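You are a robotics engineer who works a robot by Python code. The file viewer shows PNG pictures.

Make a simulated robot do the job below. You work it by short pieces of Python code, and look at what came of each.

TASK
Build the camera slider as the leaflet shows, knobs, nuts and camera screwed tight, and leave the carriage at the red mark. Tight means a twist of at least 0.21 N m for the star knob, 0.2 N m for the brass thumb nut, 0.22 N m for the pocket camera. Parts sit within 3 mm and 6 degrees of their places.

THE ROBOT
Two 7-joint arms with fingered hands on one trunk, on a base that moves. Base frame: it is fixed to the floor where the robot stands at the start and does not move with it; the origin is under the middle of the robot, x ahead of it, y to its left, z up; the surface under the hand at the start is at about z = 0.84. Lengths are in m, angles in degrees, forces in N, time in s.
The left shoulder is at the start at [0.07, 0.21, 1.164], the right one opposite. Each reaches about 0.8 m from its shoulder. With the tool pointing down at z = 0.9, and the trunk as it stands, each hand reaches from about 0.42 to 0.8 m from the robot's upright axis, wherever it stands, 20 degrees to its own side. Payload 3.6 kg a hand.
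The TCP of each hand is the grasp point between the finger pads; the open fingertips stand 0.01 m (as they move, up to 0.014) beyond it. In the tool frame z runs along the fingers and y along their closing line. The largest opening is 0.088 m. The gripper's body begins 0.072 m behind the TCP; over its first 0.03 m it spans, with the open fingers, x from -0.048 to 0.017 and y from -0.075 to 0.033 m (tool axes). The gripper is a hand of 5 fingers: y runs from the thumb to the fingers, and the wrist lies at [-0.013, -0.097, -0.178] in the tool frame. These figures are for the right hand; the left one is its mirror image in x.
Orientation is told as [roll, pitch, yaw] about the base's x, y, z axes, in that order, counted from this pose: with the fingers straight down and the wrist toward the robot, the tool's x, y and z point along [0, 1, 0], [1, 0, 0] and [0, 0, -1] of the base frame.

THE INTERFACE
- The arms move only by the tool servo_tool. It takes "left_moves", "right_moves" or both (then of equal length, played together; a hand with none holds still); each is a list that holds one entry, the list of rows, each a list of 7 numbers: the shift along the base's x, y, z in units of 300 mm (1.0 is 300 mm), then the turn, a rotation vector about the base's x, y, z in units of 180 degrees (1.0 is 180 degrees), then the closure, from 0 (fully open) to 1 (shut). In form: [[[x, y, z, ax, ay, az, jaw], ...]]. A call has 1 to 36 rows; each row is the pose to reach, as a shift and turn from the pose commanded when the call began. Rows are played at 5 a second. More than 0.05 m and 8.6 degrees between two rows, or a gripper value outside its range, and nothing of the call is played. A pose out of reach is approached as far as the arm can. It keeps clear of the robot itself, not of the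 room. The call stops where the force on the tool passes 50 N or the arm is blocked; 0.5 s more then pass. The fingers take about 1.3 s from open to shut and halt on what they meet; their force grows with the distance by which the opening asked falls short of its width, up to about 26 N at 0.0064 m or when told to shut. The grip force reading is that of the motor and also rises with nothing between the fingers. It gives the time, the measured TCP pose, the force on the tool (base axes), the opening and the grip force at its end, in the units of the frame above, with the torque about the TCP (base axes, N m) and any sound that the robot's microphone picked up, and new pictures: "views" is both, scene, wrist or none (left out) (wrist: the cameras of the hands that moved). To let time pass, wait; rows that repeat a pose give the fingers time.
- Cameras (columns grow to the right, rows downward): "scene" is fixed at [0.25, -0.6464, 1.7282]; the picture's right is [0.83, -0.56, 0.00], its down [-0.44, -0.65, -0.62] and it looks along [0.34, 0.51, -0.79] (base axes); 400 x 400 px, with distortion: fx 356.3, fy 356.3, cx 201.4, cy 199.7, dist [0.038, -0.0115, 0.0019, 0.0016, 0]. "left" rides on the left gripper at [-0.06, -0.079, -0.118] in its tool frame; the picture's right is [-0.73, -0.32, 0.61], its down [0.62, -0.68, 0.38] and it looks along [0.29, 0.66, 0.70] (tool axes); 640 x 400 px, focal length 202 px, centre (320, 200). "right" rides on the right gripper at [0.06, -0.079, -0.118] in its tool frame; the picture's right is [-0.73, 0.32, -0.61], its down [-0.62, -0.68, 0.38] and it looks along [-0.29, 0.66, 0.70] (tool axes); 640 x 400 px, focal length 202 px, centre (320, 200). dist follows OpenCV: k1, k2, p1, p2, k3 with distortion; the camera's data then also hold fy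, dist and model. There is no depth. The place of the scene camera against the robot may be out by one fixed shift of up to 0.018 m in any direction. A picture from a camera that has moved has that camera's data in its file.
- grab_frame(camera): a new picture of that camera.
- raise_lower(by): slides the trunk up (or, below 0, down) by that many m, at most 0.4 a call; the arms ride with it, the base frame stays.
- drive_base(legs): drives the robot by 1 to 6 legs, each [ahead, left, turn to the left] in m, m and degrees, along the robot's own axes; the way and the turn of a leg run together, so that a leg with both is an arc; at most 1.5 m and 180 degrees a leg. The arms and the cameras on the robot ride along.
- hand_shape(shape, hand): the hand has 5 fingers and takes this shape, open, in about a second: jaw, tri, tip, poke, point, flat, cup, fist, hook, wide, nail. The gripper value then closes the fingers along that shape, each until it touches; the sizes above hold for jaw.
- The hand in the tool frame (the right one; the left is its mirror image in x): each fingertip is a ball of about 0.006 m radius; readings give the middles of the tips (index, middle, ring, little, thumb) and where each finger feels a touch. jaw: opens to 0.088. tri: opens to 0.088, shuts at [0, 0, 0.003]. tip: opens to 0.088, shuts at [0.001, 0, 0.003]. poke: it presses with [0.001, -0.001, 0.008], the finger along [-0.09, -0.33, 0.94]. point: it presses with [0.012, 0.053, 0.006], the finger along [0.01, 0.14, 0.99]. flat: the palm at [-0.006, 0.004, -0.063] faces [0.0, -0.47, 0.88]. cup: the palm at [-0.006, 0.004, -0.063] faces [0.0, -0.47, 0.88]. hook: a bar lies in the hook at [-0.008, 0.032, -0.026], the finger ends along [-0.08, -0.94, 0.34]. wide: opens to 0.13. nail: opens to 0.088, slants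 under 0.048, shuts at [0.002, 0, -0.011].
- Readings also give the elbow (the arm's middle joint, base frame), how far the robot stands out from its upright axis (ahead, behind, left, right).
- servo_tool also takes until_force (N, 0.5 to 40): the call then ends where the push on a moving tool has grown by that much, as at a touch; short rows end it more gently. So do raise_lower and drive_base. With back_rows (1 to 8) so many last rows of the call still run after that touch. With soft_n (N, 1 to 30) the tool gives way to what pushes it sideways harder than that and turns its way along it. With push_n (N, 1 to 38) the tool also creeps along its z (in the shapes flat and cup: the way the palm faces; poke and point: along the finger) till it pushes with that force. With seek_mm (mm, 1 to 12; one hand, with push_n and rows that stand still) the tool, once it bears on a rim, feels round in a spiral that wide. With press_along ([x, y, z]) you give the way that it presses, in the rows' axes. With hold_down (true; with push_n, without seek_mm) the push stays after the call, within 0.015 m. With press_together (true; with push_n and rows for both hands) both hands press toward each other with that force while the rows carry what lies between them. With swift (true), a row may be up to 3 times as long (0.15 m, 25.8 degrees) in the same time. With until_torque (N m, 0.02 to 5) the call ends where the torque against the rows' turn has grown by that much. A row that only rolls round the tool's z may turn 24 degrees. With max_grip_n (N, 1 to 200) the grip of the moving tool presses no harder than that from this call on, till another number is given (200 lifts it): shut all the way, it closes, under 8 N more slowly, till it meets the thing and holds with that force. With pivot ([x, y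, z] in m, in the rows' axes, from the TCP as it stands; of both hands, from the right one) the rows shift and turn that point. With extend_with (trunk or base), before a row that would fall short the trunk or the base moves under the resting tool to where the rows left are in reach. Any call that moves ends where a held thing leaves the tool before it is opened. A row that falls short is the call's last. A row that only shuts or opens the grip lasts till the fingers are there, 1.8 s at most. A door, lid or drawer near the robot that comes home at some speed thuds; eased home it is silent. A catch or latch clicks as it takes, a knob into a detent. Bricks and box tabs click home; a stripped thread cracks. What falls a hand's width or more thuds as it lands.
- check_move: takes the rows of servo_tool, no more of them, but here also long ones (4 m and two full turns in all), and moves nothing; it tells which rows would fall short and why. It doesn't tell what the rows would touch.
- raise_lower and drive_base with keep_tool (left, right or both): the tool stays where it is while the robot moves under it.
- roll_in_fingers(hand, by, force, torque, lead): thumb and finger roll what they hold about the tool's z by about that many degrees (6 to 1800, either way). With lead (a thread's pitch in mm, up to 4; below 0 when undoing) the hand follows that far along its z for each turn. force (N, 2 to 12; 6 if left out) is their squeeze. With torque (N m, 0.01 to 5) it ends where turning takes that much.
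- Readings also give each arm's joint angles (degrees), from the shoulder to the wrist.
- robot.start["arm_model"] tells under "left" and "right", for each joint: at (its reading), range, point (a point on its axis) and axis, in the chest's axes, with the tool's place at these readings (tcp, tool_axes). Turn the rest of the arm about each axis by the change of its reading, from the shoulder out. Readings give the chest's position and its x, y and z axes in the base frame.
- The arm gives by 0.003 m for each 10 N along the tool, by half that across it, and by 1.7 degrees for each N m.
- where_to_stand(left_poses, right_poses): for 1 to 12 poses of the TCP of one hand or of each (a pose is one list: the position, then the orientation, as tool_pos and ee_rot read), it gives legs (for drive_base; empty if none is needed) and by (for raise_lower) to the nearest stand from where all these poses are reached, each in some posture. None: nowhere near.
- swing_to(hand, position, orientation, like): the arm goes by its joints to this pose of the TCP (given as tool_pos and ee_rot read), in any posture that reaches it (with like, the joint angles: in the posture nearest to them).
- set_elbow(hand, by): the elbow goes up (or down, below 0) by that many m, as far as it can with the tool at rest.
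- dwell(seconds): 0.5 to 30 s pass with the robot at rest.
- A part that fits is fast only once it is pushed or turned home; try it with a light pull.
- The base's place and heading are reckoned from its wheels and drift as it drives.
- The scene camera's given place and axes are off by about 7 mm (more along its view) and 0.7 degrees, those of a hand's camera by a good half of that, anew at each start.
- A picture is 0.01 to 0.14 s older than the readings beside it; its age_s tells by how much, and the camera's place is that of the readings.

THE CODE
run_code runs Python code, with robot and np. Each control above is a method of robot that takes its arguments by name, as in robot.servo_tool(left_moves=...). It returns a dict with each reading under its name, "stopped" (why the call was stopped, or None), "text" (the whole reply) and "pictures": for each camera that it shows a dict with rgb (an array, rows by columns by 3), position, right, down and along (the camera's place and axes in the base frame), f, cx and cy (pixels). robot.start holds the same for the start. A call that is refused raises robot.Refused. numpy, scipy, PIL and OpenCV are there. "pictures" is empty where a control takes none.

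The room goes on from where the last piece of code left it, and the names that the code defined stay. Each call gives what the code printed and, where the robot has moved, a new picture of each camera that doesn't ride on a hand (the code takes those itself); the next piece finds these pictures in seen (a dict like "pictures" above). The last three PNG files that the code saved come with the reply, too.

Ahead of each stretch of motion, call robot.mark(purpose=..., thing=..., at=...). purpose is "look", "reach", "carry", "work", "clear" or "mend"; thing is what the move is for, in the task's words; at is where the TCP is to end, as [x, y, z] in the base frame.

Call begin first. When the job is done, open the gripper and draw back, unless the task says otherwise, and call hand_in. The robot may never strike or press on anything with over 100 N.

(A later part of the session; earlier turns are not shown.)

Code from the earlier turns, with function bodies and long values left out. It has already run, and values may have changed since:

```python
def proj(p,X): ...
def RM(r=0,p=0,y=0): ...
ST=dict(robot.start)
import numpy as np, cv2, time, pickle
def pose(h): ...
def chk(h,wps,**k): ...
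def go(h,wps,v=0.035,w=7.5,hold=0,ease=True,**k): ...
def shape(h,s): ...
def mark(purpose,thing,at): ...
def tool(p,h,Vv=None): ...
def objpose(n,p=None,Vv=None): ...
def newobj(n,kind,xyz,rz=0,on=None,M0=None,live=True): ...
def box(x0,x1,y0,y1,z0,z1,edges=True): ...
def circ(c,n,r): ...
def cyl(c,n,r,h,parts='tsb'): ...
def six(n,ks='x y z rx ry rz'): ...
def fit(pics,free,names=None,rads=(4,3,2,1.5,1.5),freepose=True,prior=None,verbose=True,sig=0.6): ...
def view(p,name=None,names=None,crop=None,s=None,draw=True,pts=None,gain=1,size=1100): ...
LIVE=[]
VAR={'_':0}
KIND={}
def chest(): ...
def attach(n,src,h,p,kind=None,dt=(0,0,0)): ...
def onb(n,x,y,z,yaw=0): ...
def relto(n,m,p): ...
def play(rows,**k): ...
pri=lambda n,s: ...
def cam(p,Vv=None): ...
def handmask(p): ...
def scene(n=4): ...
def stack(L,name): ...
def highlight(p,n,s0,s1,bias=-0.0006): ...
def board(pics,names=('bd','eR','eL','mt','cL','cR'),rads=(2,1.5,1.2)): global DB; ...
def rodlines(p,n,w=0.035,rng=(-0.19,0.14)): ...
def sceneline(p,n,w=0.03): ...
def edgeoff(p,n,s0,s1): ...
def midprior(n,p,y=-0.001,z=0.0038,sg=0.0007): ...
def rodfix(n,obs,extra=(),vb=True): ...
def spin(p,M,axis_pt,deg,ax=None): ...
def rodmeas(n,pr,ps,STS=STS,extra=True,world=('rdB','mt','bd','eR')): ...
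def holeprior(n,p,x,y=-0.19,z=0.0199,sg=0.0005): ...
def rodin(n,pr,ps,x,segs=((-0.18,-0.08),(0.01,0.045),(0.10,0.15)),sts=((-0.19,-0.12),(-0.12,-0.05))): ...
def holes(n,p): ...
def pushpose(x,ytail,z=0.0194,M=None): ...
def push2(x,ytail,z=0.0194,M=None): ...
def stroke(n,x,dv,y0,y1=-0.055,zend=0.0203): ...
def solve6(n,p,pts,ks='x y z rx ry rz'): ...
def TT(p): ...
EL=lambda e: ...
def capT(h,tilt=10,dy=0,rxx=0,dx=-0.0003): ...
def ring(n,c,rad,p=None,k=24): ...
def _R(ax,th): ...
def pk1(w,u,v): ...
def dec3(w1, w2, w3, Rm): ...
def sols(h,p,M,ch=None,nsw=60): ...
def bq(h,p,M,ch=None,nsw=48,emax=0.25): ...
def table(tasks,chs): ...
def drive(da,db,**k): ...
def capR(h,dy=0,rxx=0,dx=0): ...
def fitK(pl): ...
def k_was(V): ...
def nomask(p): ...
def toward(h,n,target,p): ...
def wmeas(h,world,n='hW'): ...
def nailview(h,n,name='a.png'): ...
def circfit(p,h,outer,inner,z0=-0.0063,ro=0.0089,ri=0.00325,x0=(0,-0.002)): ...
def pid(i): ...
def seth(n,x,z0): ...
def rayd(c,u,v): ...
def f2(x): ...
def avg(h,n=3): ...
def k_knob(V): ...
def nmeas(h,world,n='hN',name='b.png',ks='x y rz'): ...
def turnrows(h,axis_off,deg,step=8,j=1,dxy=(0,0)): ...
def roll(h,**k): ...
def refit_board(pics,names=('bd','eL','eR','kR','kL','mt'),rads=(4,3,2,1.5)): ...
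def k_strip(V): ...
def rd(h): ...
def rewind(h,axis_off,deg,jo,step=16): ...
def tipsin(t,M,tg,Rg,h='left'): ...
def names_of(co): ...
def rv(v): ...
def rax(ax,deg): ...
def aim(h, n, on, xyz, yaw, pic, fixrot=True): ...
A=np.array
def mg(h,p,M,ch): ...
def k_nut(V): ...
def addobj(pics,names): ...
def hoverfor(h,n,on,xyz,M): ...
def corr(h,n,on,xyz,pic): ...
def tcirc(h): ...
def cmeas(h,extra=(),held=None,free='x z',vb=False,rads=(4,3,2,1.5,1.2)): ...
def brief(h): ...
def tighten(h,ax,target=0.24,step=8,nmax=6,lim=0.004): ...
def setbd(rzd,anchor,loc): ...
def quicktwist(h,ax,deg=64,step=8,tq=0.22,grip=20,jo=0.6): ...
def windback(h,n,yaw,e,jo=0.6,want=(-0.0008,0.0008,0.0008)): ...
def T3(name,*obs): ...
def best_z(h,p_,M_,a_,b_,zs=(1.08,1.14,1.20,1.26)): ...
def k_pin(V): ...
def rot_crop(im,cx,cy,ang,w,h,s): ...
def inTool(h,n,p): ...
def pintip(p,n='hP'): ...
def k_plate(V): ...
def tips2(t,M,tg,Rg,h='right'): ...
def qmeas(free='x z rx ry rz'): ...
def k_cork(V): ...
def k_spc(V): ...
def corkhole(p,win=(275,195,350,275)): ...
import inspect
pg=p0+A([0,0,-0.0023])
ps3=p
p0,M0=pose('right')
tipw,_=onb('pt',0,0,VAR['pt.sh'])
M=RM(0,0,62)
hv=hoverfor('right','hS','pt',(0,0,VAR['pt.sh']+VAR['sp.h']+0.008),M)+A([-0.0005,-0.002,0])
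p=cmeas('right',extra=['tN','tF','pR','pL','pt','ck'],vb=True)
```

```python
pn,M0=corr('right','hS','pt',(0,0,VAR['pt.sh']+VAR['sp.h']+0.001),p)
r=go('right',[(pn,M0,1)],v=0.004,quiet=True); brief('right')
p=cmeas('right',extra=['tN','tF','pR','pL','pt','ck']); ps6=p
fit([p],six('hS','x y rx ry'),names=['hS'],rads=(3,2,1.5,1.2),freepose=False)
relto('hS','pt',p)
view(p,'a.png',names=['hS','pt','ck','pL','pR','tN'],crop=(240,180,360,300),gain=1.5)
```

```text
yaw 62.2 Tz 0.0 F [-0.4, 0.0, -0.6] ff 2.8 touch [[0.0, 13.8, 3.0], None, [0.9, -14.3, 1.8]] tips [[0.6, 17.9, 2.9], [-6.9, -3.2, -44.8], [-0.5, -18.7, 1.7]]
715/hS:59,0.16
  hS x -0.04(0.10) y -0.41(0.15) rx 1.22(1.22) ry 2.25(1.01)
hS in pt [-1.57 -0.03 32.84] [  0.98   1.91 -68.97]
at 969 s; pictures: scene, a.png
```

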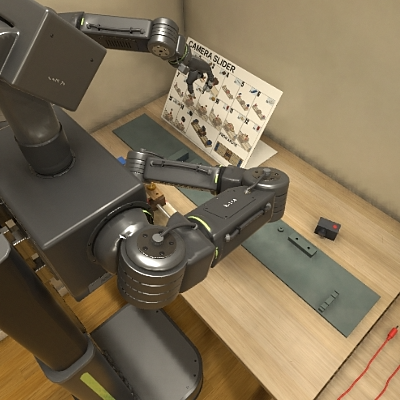

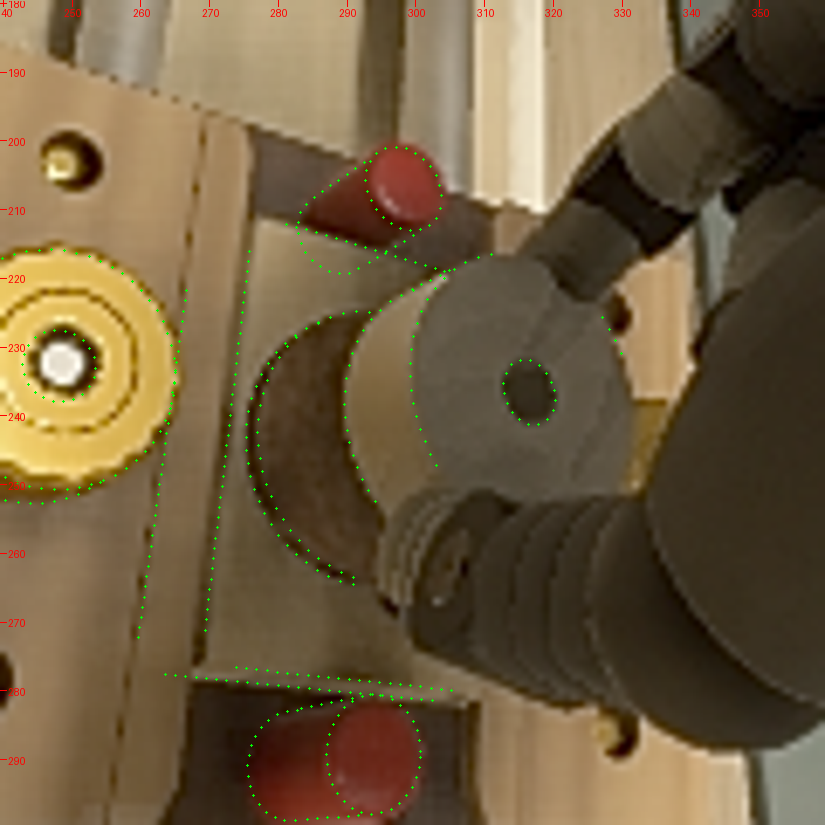

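```python
p0,M0=pose('right')
pn,M0=corr('right','hS','pt',(0,0,0.0325),p)
pn=p0+(pn-p0)*A([0.9,0.9,1])
r=play({'right':[(pn,M0,1),(pn,M0,1)]},quiet=True); brief('right')
p=cmeas('right',extra=['tN','tF','pR','pL','pt','ck']); ps7=p
fit([p],six('hS','x y rx ry'),names=['hS'],rads=(3,2,1.5,1.2),freepose=False)
relto('hS','pt',p)
```

```text
yaw 62.2 Tz 0.0 F [-0.8, 0.2, -0.6] ff 3.2 touch [[1.2, 13.7, 4.1], None, [1.1, -13.6, 2.3]] tips [[0.7, 17.8, 4.2], [-6.9, -3.2, -44.8], [1.6, -19.4, 3.6]]
718/hS:58,0.13
  hS x 1.27(0.11) y -0.94(0.15) rx -0.95(1.30) ry 1.63(1.06)
hS in pt [-0.55  1.81 32.06] [ -1.24   1.34 -69.03]
at 970 s; pictures: scene
```

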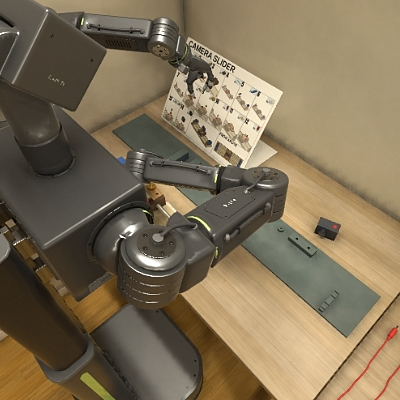

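```python
VAR['hS.z']=-0.0012
fit([p],six('hS','x y rx ry'),names=['hS'],rads=(3,2,1.5,1.2),freepose=False)
relto('hS','pt',p); print(tool(p,'right')[0],pose('right')[0],tool(ps6,'right')[0], VAR['cc.y'])
view(p,'a.png',names=['hS','pt','ck','pL','pR','tN'],crop=(240,180,360,300),gain=1.5)
```

```text
718/hS:57,0.12
  hS x 0.69(0.10) y 0.03(0.15) rx -0.32(1.28) ry 1.18(1.05)
hS in pt [ 0.09  0.87 30.52] [ -0.62   0.89 -69.02]
[ 0.4659293  -0.0718686   0.93641969] [ 0.46478497 -0.07427662  0.93848272] [ 0.46629633 -0.07279095  0.93719433] 0.03405226928824142
at 970 s; pictures: a.png
```

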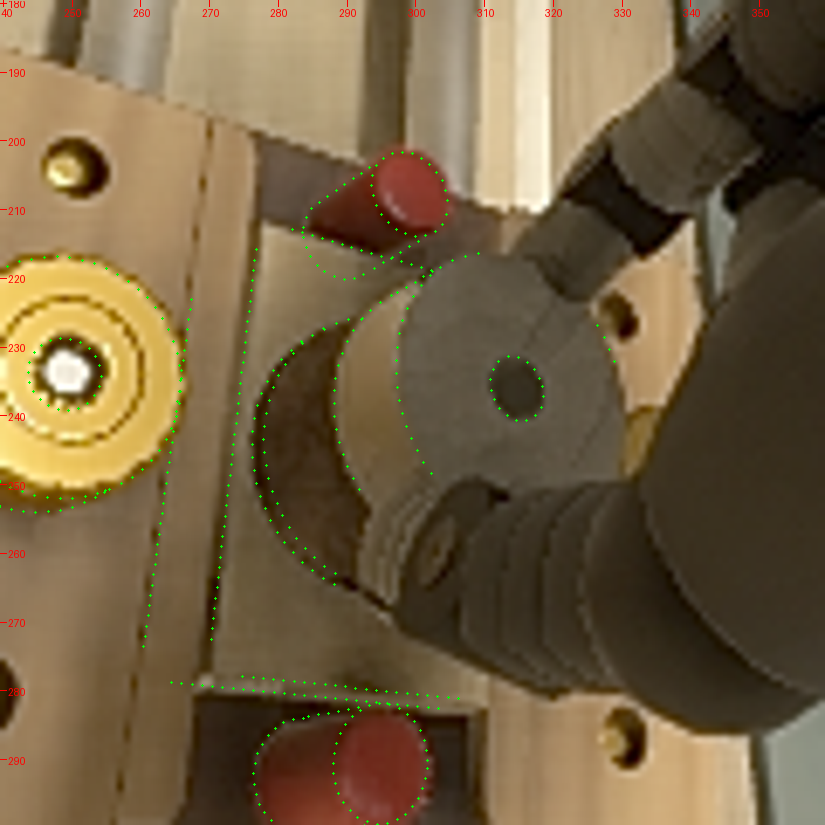

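```python
p0,M0=pose('right')
pn=p0+A([0.0007,0,0])
rows=[(pn,M0,1)]+[(pn-A([0,0,0.00125*i]),M0,1) for i in range(1,5)]
r=play({'right':rows},quiet=True); brief('right')
p=cmeas('right',extra=['tN','tF','pR','pL','pt','ck']); ps8=p
fit([p],six('hS','x y rx ry'),names=['hS'],rads=(4,3,2,1.5,1.2),freepose=False)
relto('hS','pt',p)
view(p,'a.png',names=['hS','pt','ck','pL','pR','tN'],crop=(240,180,360,300),gain=1.5)
```

```text
yaw 62.2 Tz 0.0 F [-0.6, 0.2, -1.0] ff 3.0 touch [[-0.2, 14.1, 2.8], None, [0.5, -14.4, 3.1]] tips [[0.3, 18.5, 4.6], [-6.9, -3.2, -44.8], [0.2, -18.8, 3.4]]
721/hS:55,0.13
  hS x 0.03(0.11) y 0.32(0.16) rx 0.91(1.28) ry 1.85(0.98)
hS in pt [-0.84 -0.9  26.24] [  0.61   1.5  -68.98]
at 971 s; pictures: scene, a.png
```

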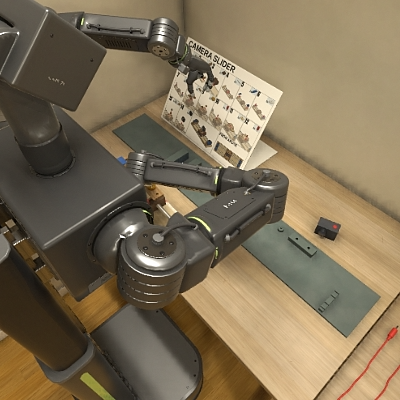

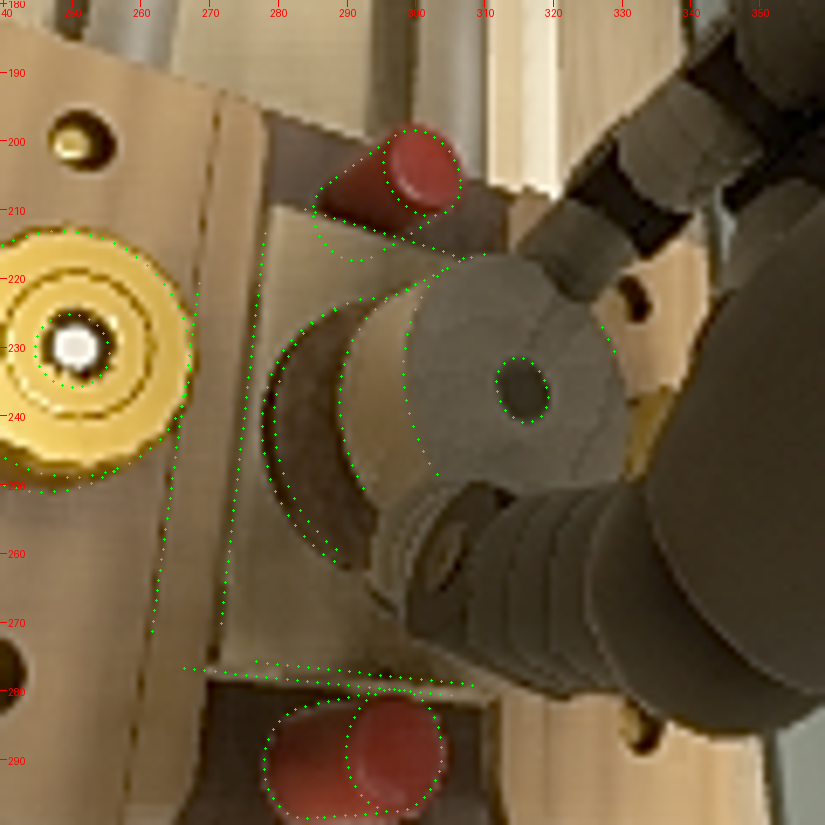

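```python
p0,M0=pose('right')
pn=p0+A([-0.0004,0.0003,0])
rows=[(pn-A([0,0,0.0026*i]),M0,1) for i in range(1,5)]
r=play({'right':rows},until_force=2.5,quiet=True); print(r['stopped']); brief('right')
p=cmeas('right',extra=['tN','tF','pR','pL','pt']); ps9=p
fit([p],six('hS','x y rx ry'),names=['hS'],rads=(4,3,2,1.5,1.2),freepose=False)
relto('hS','pt',p)
view(p,'a.png',names=['hS','pt','ck','pL','pR','tN'],crop=(240,180,360,300),gain=1.5)
```

```text
None
yaw 62.2 Tz 0.01 F [0.5, 0.2, 0.5] ff 3.4 touch [[0.6, 13.8, 3.1], None, [-0.6, -15.2, 3.4]] tips [[0.3, 18.5, 4.6], [-6.9, -3.2, -44.8], [0.2, -18.8, 3.4]]
724/hS:48,0.20
  hS x 0.92(0.13) y -2.16(0.22) rx 0.23(1.48) ry 12.93(1.57)
hS in pt [-1.45  2.24 15.15] [  0.09  12.61 -68.95]
at 972 s; pictures: scene, a.png
```

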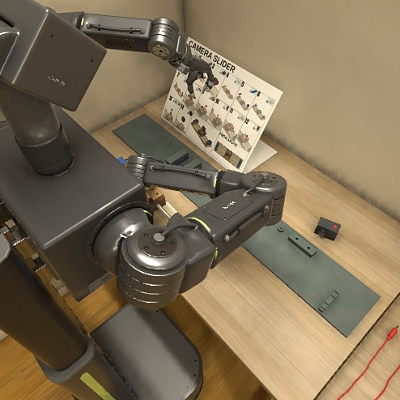

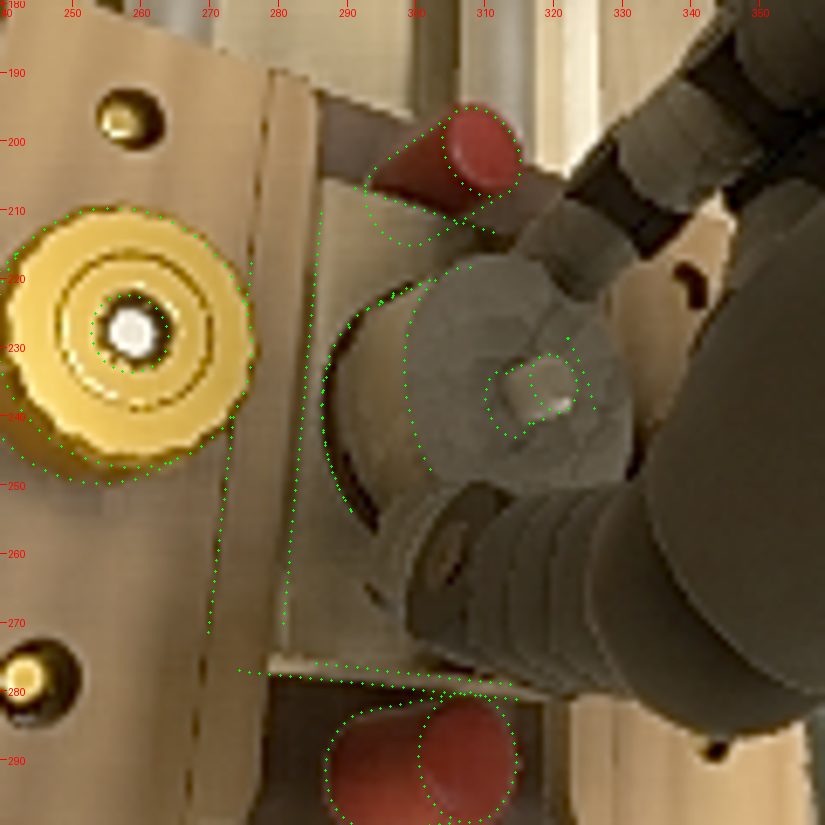

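```python
p0,M0=pose('right')
mark('clear','grey spacer',p0+A([0.012,-0.012,0.04]))
r=play({'right':[(p0,M0,0.57),(p0,M0,0.57)]},quiet=True)
r=go('right',[(p0+A([0,0,0.014]),M0,0.57),(p0+A([0.012,-0.012,0.04]),M0,0.45)],quiet=True)
LIVE.remove('hS'); newobj('sp','spc',A([0,0,0.0148]),0,on='pt')
p=cmeas('right',extra=['tN','tF','pR','pL'],vb=True); ps10=p
fit([p],['sp.z','pt.x','pt.y','pt.sh','ck.z'],names=['sp','pt','ck'],rads=(3,2,1.5,1.2),freepose=False)
view(p,'a.png',names=['sp','ck','pt','pL','pR','tN','tF'],crop=(210,170,350,310),gain=1.6)
view(p,'b.png',crop=(210,170,350,310),gain=1.6,draw=False)
```

```text
727/bd:108,0.42 727/cc:282,0.24 727/eL:176,0.23 727/gF:70,0.22 727/gN:237,0.34 727/kL:76,0.21 727/pL:30,0.72 727/pR:40,0.47 727/tF:60,0.22 727/tN:87,0.32
  cc y 34.34(0.26) rz -0.81(0.08)
  r169 x 0.80(0.09) y -0.31(0.31) z -1.57(0.16) rx 0.01(0.07) ry -0.03(0.07) rz 0.02(0.04)
727/ck:61,0.27 727/pt:103,0.26 727/sp:64,0.21
  sp z 14.89(0.36)
  pt x 1.05(0.11) y 1.45(0.08) sh 17.86(0.71)
  ck z 3.86(0.45)
at 975 s; pictures: scene, a.png, b.png
```

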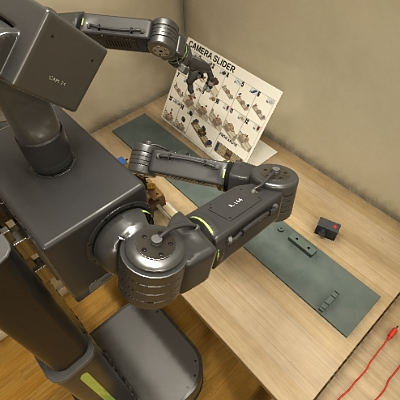

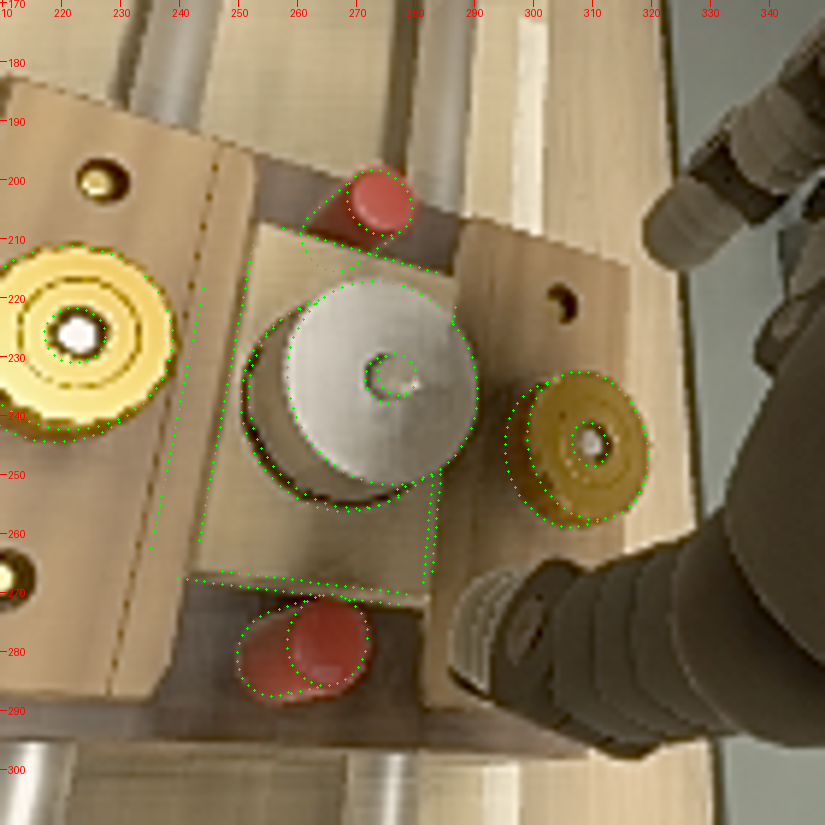

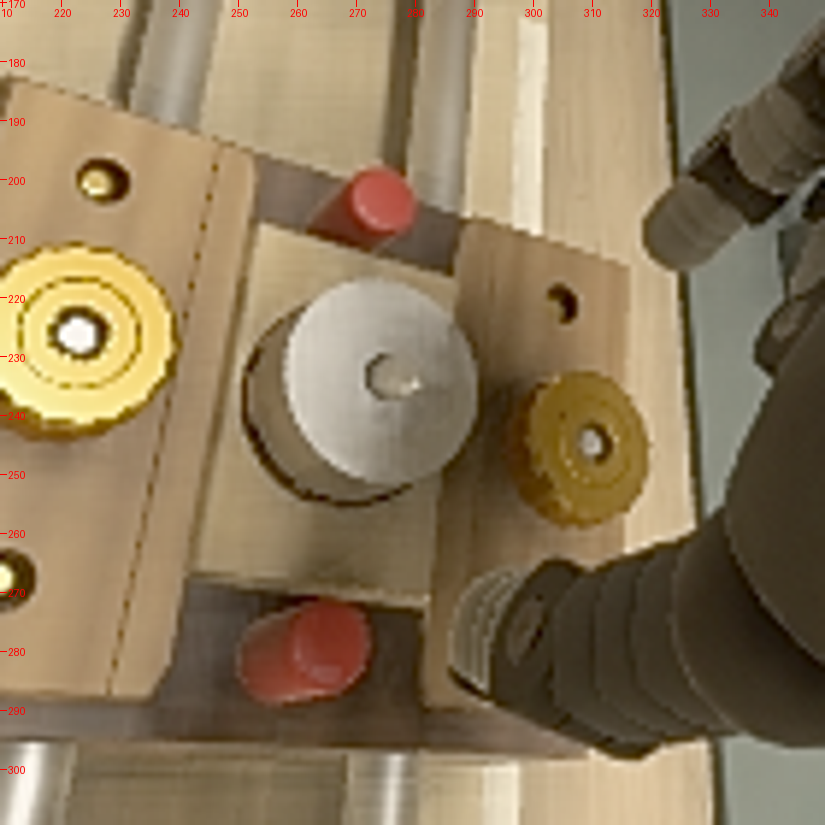

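```python
VAR['pt.sh']=0.0195
pl=avg('left',5); view(pl,'a.png',draw=False)
s=scene(); 
cpos=A([0.804,-0.499,0.86]); print(proj(cam(s),cpos))
view(s,'b.png',draw=False,crop=(300,200,360,260),gain=1.5)
import os; print([f for f in os.listdir('.') if f.endswith('png')][:80])
```

```text
[326.88831903 227.8066158 ]
['a.png', 'c.png', 'scene.png', 'left.png', 'b.png', 'right.png']
at 975 s; pictures: a.png, b.png
```

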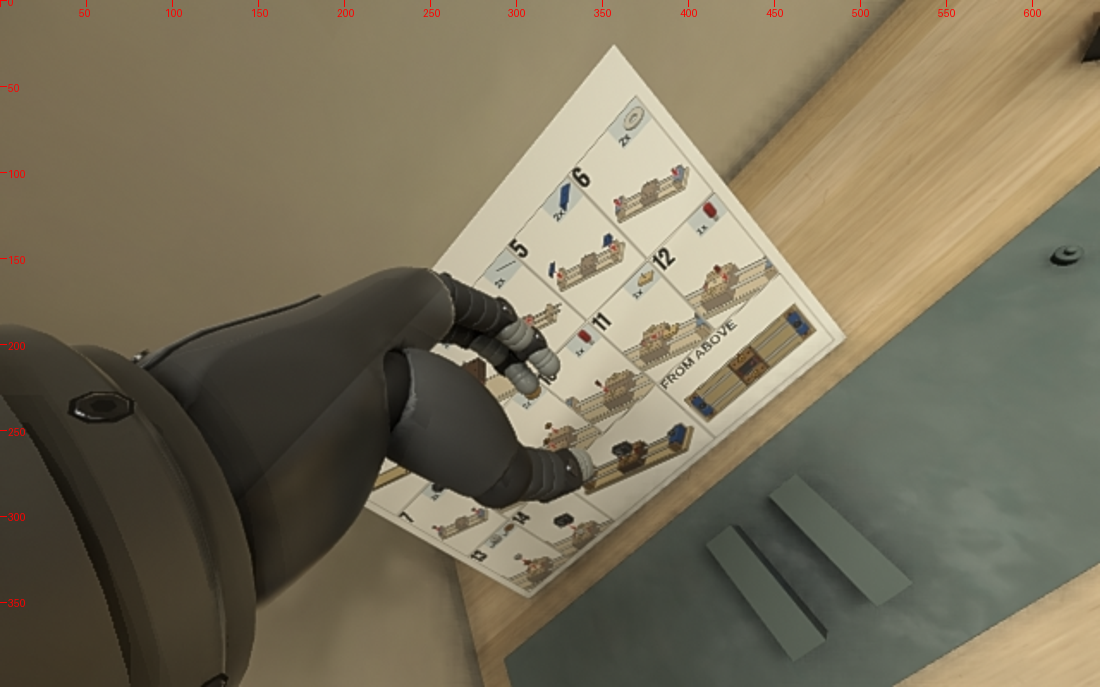

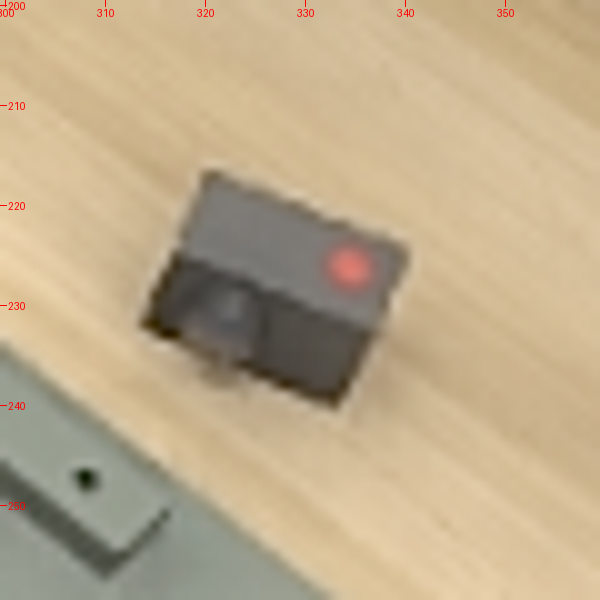

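```python
import cv2
from PIL import Image
img=pl['rgb'].astype(np.float32)
# rectify the leaflet bottom row
src=np.float32([[357,27],[491,197],[307,347],[190,283]])
def rect(img,src,W=1800,H=1300):
    dst=np.float32([[W,0],[W,H],[0,H],[0,0]])
    return cv2.warpPerspective(img,cv2.getPerspectiveTransform(src,dst),(W,H),flags=cv2.INTER_LANCZOS4)
R_=rect(img,src)
Image.fromarray(np.clip(R_[850:,:]*1.3,0,255).astype(np.uint8)).save('a.png')
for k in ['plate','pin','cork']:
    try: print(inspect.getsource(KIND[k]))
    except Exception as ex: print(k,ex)
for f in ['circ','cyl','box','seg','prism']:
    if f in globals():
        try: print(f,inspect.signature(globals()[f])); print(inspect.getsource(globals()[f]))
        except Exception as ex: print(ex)
print(list(KIND)); print(LIVE)
```

```text
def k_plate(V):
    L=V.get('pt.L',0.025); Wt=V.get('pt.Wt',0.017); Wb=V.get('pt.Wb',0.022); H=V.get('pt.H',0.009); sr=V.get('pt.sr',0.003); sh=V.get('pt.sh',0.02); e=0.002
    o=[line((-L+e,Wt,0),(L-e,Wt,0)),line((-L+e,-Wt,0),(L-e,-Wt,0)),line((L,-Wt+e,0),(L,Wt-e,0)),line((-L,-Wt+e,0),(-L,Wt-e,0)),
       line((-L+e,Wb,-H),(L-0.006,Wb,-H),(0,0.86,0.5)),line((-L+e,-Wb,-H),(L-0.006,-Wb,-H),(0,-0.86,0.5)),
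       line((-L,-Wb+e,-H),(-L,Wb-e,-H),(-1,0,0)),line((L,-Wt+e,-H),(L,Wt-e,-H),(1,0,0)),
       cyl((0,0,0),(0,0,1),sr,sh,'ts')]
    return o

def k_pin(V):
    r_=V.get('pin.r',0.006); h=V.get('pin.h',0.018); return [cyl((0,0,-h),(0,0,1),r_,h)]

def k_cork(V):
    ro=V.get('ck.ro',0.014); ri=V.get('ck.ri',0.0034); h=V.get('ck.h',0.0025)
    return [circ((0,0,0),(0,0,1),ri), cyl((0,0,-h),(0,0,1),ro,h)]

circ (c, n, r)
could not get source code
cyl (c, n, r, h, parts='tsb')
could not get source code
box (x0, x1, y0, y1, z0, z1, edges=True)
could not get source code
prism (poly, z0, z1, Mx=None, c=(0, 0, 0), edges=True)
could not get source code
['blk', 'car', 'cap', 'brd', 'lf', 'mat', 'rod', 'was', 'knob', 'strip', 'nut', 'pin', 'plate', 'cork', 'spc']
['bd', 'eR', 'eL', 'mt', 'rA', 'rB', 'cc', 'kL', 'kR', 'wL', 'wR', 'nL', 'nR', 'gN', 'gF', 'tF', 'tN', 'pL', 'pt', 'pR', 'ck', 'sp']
at 975 s; pictures: a.png
```

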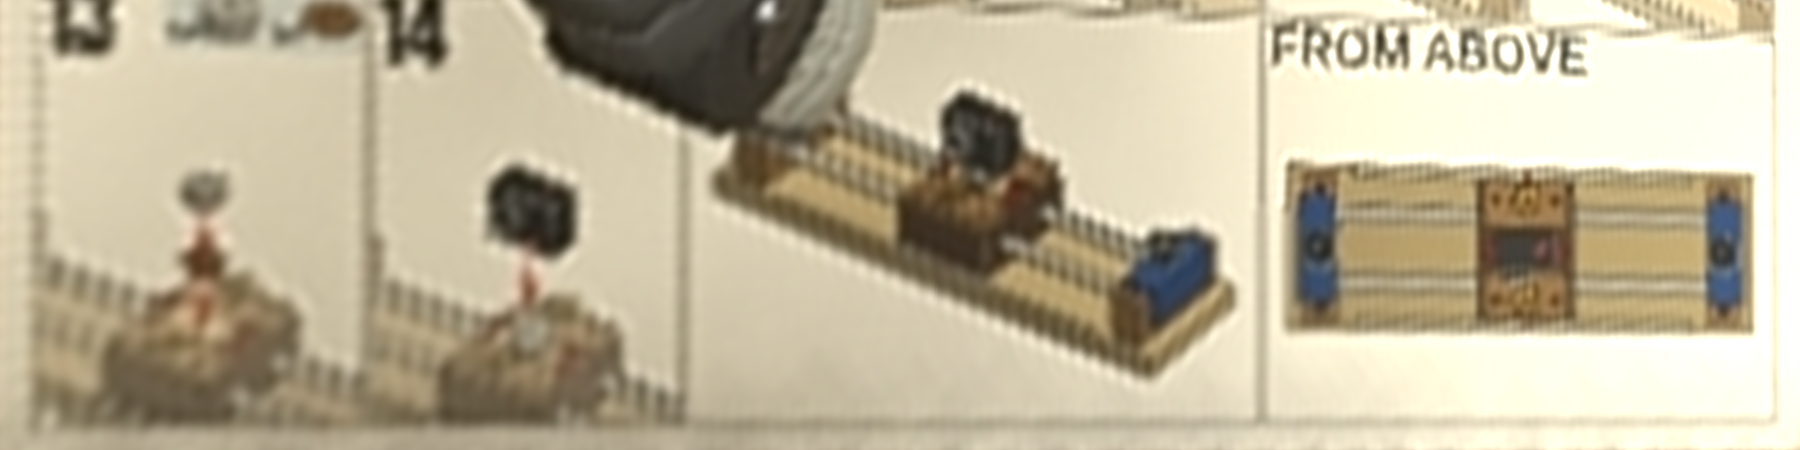

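```python
st,_=onb('pt',0,0,0.0149)
print(st, chest())
for y in range(20,181,10):
    print(y, bq('right',st+A([0,0,0.032]),RM(0,0,y)))
for y in (0,10,20,30,60,90,110):
    print('pick',y, bq('right',A([0.804,-0.499,0.872]),RM(0,0,y)))
print(ST['right_joints'] if 'right_joints' in ST else [k for k in ST])
```

```text
[ 0.46634159 -0.07110737  0.92199667] (array([ 0.19931292, -0.24089524,  1.2459    ]), array([[ 0.9999133 , -0.01066805,  0.00280374],
       [ 0.01066805,  0.9999133 ,  0.00120792],
       [-0.0028    , -0.0011    ,  1.        ]]))
20 None
30 None
40 None
50 None
60 (13, [80, -1, -106, 120, 37, -68, 74], [0.57, -0.41, 1.18])
70 (22, [86, -1, -110, 119, 41, -56, 68], [0.57, -0.42, 1.21])
80 (26, [80, 3, -105, 118, 46, -53, 49], [0.57, -0.44, 1.19])
90 (27, [74, 5, -100, 115, 54, -53, 28], [0.56, -0.45, 1.16])
100 (28, [75, 5, -99, 112, 65, -50, 12], [0.56, -0.45, 1.16])
110 (27, [75, 5, -98, 108, 76, -49, -5], [0.56, -0.44, 1.16])
120 (26, [75, 4, -98, 104, 87, -50, -22], [0.57, -0.44, 1.16])
130 (24, [76, 2, -98, 100, 96, -53, -37], [0.57, -0.43, 1.17])
140 (22, [76, -1, -98, 96, 104, -58, -51], [0.56, -0.41, 1.17])
150 None
160 None
170 None
180 None
pick 0 (39, [77, 47, -108, 84, 46, -39, 65], [0.49, -0.65, 1.19])
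pick 10 (44, [69, 49, -95, 82, 53, -36, 43], [0.48, -0.66, 1.17])
pick 20 (48, [68, 50, -93, 79, 66, -32, 21], [0.48, -0.66, 1.16])
pick 30 (49, [67, 49, -91, 75, 82, -32, -3], [0.48, -0.66, 1.16])
pick 60 (39, [76, 42, -106, 57, -46, 42, 111], [0.51, -0.63, 1.18])
pick 90 (4, [75, 19, -141, 14, 0, 76, 67], [0.55, -0.53, 1.15])
pick 110 None
['stopped', 'text', 't', 'left_tool_pos', 'left_ee_rot', 'left_ft_force', 'left_ft_torque', 'left_grip_width', 'left_finger_force', 'left_shape', 'left_fingertips', 'left_joint angles', 'left_elbow', 'right_tool_pos', 'right_ee_rot', 'right_ft_force', 'right_ft_torque', 'right_grip_width', 'right_finger_force', 'right_shape', 'right_fingertips', 'right_joint angles', 'right_elbow', 'trunk travel left (down, up)', 'robot x, y, heading', 'stands out', 'chest position', 'chest axes', 'pictures', 'arm_model', "left joints allow a turn about the tool's z of", 'taken', "right joints allow a turn about the tool's z of", 'left_touch', 'left_mean force', 'right_mean force', 'right_touch', 'stopped in row 16 (right hand)', 'stopped in row 8 (right hand)', 'stopped in row 16 (left hand)', 'stopped in row 5 (right hand)', 'stopped in row 6 (right hand)', 'stopped in row 12 (right hand)', 'stopped in row 4 (left hand)', 'stopped in row 3 (left hand)', 'stopped in row 4 (right hand)', 'stopped in row 5 (left hand)', 'fingers rolled', 'strokes', 'stopped in row 19 (left hand)', 'stopped in row 8 (left hand)', 'stopped in row 7 (left hand)', 'stopped in row 13 (left hand)', 'right_still pressing with', 'stopped in row 15 (left hand)', 'stopped in row 1 (left hand)', 'stopped in row 9 (left hand)', 'left hand out of reach, approached as far as the arm can', 'stopped in row 2 (left hand)', 'stopped in row 14 (left hand)']
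at 975 s; pictures: none, as the robot has not moved
```

```python
def k_pcam(V):
    L=V['pc.L']; W=V['pc.W']; H=V['pc.H']
    o=list(box(-W,W,-L,L,-H,0))
    o.append(cyl((-W,V['pc.ly'],-V['pc.lz']),(-1,0,0),V['pc.lr'],V['pc.ll'],'ts'))
    o.append(circ((V['pc.bx'],V['pc.by'],V['pc.bz']),(0,0,1),V['pc.br']))
    return o
VAR.update({'pc.L':0.028,'pc.W':0.0165,'pc.H':0.038,'pc.ly':0.012,'pc.lz':0.019,'pc.lr':0.012,'pc.ll':0.010,'pc.bx':0.0,'pc.by':-0.015,'pc.bz':0.002,'pc.br':0.005})
KIND['pcam']=k_pcam
newobj('pc0','pcam',A([0.804,-0.499,0.879]),20)
s=scene(); sc1=s; addobj([s],['pc0'])
view(s,'b.png',names=['pc0'],crop=(300,200,360,260),gain=1.5)
print(type(box(-1,1,-1,1,-1,0)), s.keys())
```

```text
Traceback (most recent call last):
  File "code410", line 11, in <module>
    view(s,'b.png',names=['pc0'],crop=(300,200,360,260),gain=1.5)
    ~~~~^^^^^^^^^^^^^^^^^^^^^^^^^^^^^^^^^^^^^^^^^^^^^^^^^^^^^^^^^
ValueError: The truth value of an array with more than one element is ambiguous. Use a.any() or a.all()
at 975 s; pictures: none, as the robot has not moved
```

```python
b_=box(-1,1,-1,1,-1,0); print(type(b_), len(b_)); print([ (type(x), x[0] if isinstance(x,tuple) else None) for x in b_][:4])
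c_=cyl((0,0,0),(-1,0,0),0.01,0.01,'ts'); print(c_)
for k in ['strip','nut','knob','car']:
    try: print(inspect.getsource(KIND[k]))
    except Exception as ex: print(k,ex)
print([ (x[0] if isinstance(x,tuple) else type(x)) for x in KIND['car'](VAR)])
```

```text
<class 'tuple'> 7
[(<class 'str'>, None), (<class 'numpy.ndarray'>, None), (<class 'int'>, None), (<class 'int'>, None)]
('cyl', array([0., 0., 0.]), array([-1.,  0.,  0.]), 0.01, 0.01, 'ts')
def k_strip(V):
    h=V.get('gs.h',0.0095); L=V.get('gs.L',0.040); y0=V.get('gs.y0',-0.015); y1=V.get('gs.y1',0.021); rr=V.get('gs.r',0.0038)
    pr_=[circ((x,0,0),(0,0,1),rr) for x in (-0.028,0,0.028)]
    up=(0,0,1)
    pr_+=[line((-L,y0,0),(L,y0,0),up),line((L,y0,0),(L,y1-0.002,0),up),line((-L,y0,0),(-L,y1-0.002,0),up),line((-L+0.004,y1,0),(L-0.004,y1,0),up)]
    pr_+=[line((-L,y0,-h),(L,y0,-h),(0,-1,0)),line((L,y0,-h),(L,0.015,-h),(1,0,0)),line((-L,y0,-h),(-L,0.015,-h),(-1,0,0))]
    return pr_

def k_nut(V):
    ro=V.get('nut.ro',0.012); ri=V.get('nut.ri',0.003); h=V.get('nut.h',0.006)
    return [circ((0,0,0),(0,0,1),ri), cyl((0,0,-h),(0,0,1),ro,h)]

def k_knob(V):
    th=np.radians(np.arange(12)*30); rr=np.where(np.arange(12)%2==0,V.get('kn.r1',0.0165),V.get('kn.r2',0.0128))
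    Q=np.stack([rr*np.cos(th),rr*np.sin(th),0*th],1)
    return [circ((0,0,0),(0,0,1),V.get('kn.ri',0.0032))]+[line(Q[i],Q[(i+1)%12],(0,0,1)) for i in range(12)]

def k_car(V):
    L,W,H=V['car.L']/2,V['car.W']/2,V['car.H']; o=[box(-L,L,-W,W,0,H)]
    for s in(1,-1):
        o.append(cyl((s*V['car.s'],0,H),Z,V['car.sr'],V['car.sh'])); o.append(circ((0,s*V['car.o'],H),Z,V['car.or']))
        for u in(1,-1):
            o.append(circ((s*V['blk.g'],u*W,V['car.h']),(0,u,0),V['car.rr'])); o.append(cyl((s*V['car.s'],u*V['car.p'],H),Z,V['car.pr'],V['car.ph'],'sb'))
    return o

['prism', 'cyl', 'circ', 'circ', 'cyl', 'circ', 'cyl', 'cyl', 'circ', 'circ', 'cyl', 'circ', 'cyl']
at 975 s; pictures: none, as the robot has not moved
```

```python
def k_pcam(V):
    L=V['pc.L']; W=V['pc.W']; H=V['pc.H']
    return [box(-W,W,-L,L,-H,0),
      cyl((-W,V['pc.ly'],-V['pc.lz']),(-1,0,0),V['pc.lr'],V['pc.ll'],'ts'),
      circ((V['pc.bx'],V['pc.by'],V['pc.bz']),(0,0,1),V['pc.br'])]
KIND['pcam']=k_pcam
view(s,'b.png',names=['pc0'],crop=(300,200,360,260),gain=1.5)
pc,_=objpose('pc0'); M=RM(0,0,20)
wps=[(A([0.60,-0.25,0.975]),RM(0,0,45),0.3),(pc+A([-0.05,0.03,0.06]),RM(0,0,24),0.3)]
print(chk('right',wps))
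```

```text
every row is in reach
right fingertips at the last pose, as now bent (base frame): [[0.839, -0.338, 0.934], [0.815, -0.362, 0.978], [0.82, -0.375, 0.984], [0.824, -0.383, 0.99], [0.788, -0.371, 0.935]]
at 975 s; pictures: scene, b.png
```

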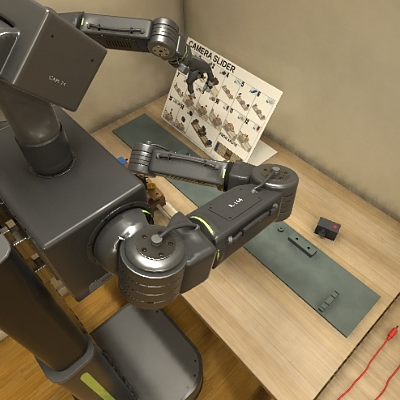

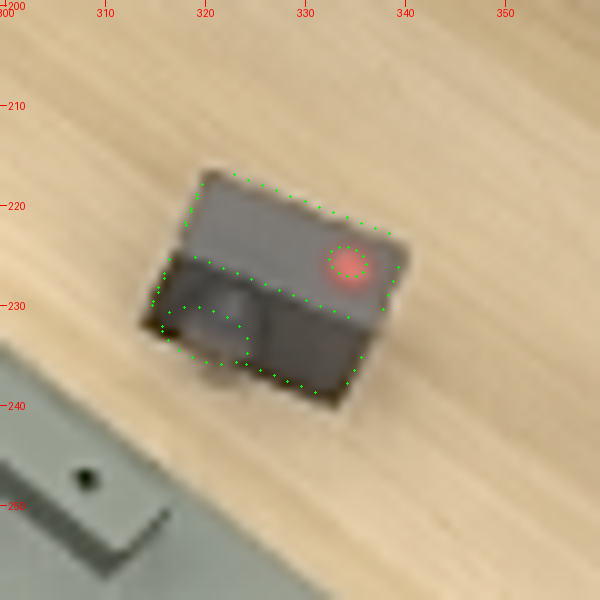

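```python
mark('reach','pocket camera',pc+A([0,0,-0.004]))
shape('right','tri')
M=RM(0,0,20)
r=go('right',[(A([0.62,-0.27,0.97]),RM(0,0,42),0.15),(pc+A([-0.018,0.022,0.042]),M,0.3)],v=0.045,quiet=True,max_grip_n=12); brief('right')
p=avg('right',5); pk1=p
view(p,'a.png',names=['pc0'],crop=(240,190,400,350),gain=2.0)
view(p,'b.png',draw=False,crop=(240,190,400,350),gain=2.0)
```

```text
yaw 20.5 Tz -0.01 F [0.6, -0.2, -0.6] ff 0.1 touch [[0.6, 13.8, 3.1], None, [-0.6, -15.2, 3.4]] tips [[7.2, 36.7, 4.2], [-7.3, 36.0, 3.4], [-0.3, -36.8, 2.1]]
at 980 s; pictures: scene, a.png, b.png
```

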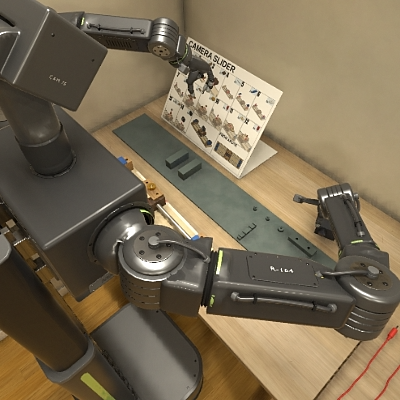

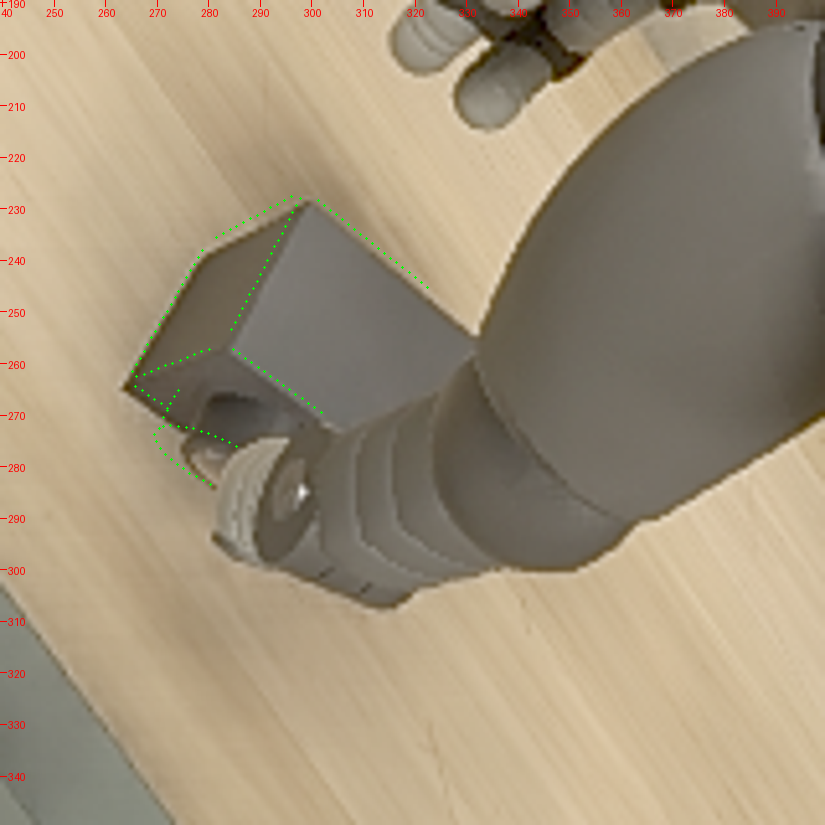

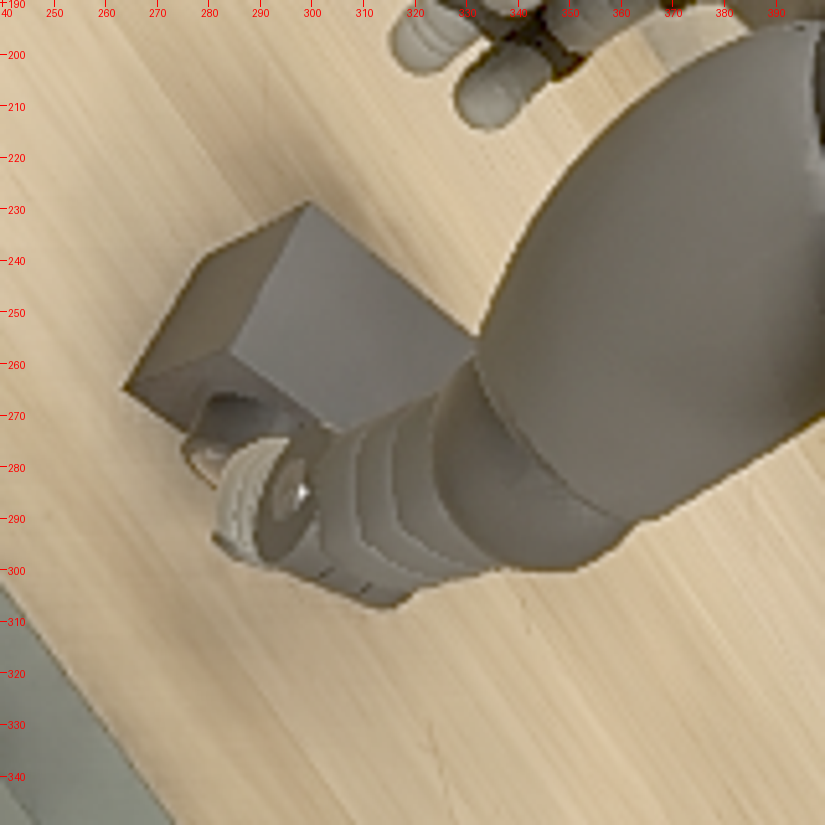

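```python
allp={}
for k,v in list(globals().items()):
    if isinstance(v,dict) and 'rgb' in v and 'objs' in v: allp[id(v)]=(k,v)
    elif isinstance(v,(list,tuple)) and len(v) and isinstance(v[0],dict) and 'rgb' in v[0] and 'objs' in v[0]:
        for i,q in enumerate(v): allp.setdefault(id(q),(f'{k}[{i}]',q))
print(len(allp)); q=pk1; print({k:(type(v).__name__ if not isinstance(v,(int,float,str)) else v) for k,v in q.items()})
cands=[]
for k,q in allp.values():
    try:
        c=cam(q); u=proj(c,A([0.804,-0.499,0.86]))
        pos=c[0] if isinstance(c,(tuple,list)) else c['position']
        d=np.linalg.norm(A(pos)-A([0.804,-0.499,0.86]))
        if q['rgb'].shape[1]==640 and 25<u[0]<615 and 25<u[1]<375 and d<0.4: cands.append((round(d,3),k,np.round(u),q))
    except Exception as ex: pass
cands.sort(key=lambda x:x[0])
for c in cands[:40]: print(c[:3], c[3].get('id'), c[3].get('cam'), c[3].get('stand'))
```

```text
741
{'position': 'ndarray', 'right': 'ndarray', 'down': 'ndarray', 'along': 'ndarray', 'f': 201.9, 'cx': 320.0, 'cy': 200.0, 'age_s': 0.051, 'rgb': 'ndarray', 'hand': 'right', 'id': 739, 't': 979.6, 'stand': 4, 'rd': 'dict', 'cmd': 'dict', 'tips': 'dict', 'stop': 'dict', 'objs': 'list', 'q': 'dict', 'F': 'dict', ('_tp', 'right'): 'tuple', '_hm2': 'ndarray'}
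(0.213, 'pk1', array([303., 261.])) 739 None 4
(0.213, 'PICS[735]', array([303., 261.])) 735 None 4
(0.213, 'PICS[736]', array([303., 261.])) 736 None 4
(0.213, 'PICS[737]', array([303., 261.])) 737 None 4
(0.213, 'PICS[738]', array([303., 261.])) 738 None 4
(0.223, 'PICS[297]', array([323., 130.])) 297 None 2
(0.223, 'PICS[299]', array([323., 130.])) 299 None 2
(0.223, 'PICS[300]', array([323., 130.])) 300 None 2
(0.223, 'PICS[301]', array([323., 130.])) 301 None 2
(0.223, 'PICS[302]', array([323., 132.])) 302 None 2
(0.223, 'PICS[303]', array([323., 132.])) 303 None 2
(0.223, 'PICS[304]', array([323., 132.])) 304 None 2
(0.223, 'PICS[305]', array([323., 132.])) 305 None 2
(0.226, 'PICS[577]', array([382., 276.])) 577 None 4
(0.226, 'PICS[578]', array([382., 276.])) 578 None 4
(0.226, 'PICS[579]', array([382., 276.])) 579 None 4
(0.226, 'PICS[580]', array([382., 276.])) 580 None 4
(0.226, 'PICS[581]', array([382., 276.])) 581 None 4
(0.226, 'PICS[582]', array([382., 276.])) 582 None 4
(0.228, 'PICS[608]', array([460., 237.])) 608 None 4
(0.228, 'PICS[609]', array([460., 237.])) 609 None 4
(0.228, 'PICS[610]', array([460., 237.])) 610 None 4
(0.228, 'PICS[638]', array([372., 237.])) 638 None 4
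(0.228, 'PICS[639]', array([372., 237.])) 639 None 4
(0.228, 'PICS[640]', array([372., 237.])) 640 None 4
(0.229, 'PICS[605]', array([460., 237.])) 605 None 4
(0.229, 'PICS[606]', array([460., 237.])) 606 None 4
(0.229, 'PICS[607]', array([460., 237.])) 607 None 4
(0.23, 'PICS[641]', array([372., 238.])) 641 None 4
(0.23, 'PICS[642]', array([372., 238.])) 642 None 4
(0.23, 'PICS[643]', array([372., 238.])) 643 None 4
(0.241, 'PICS[656]', array([413., 266.])) 656 None 4
(0.241, 'PICS[657]', array([413., 266.])) 657 None 4
(0.241, 'PICS[658]', array([413., 266.])) 658 None 4
(0.242, 'PICS[659]', array([415., 268.])) 659 None 4
(0.242, 'PICS[660]', array([415., 268.])) 660 None 4
(0.242, 'PICS[661]', array([415., 268.])) 661 None 4
(0.242, 'PICS[662]', array([416., 268.])) 662 None 4
(0.242, 'PICS[663]', array([416., 268.])) 663 None 4
(0.242, 'pk', array([416., 268.])) 664 None 4
at 980 s; pictures: none, as the robot has not moved
```

```python
sel=[];seenu=[]
for d,k,u,q in cands:
    if any(np.abs(u-x).max()<4 for x in seenu): continue
    seenu.append(u); sel.append((d,q,u))
print(len(sel))
from PIL import ImageDraw
W_=6; tiles=Image.new('RGB',(W_*220,220*((min(len(sel),24)+W_-1)//W_)))
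for i,(d,q,u) in enumerate(sel[:24]):
    im=Image.fromarray(np.clip(q['rgb'].astype(float)*1.5,0,255).astype(np.uint8)).crop((int(u[0]-55),int(u[1]-55),int(u[0]+55),int(u[1]+55))).resize((220,220),Image.LANCZOS)
    ImageDraw.Draw(im).text((3,3),f"{q['id']} s{q['stand']} {q['hand']} {d}",fill=(255,0,0)); tiles.paste(im,((i%W_)*220,(i//W_)*220))
tiles.save('a.png')
```

```text
31
at 980 s; pictures: a.png
```

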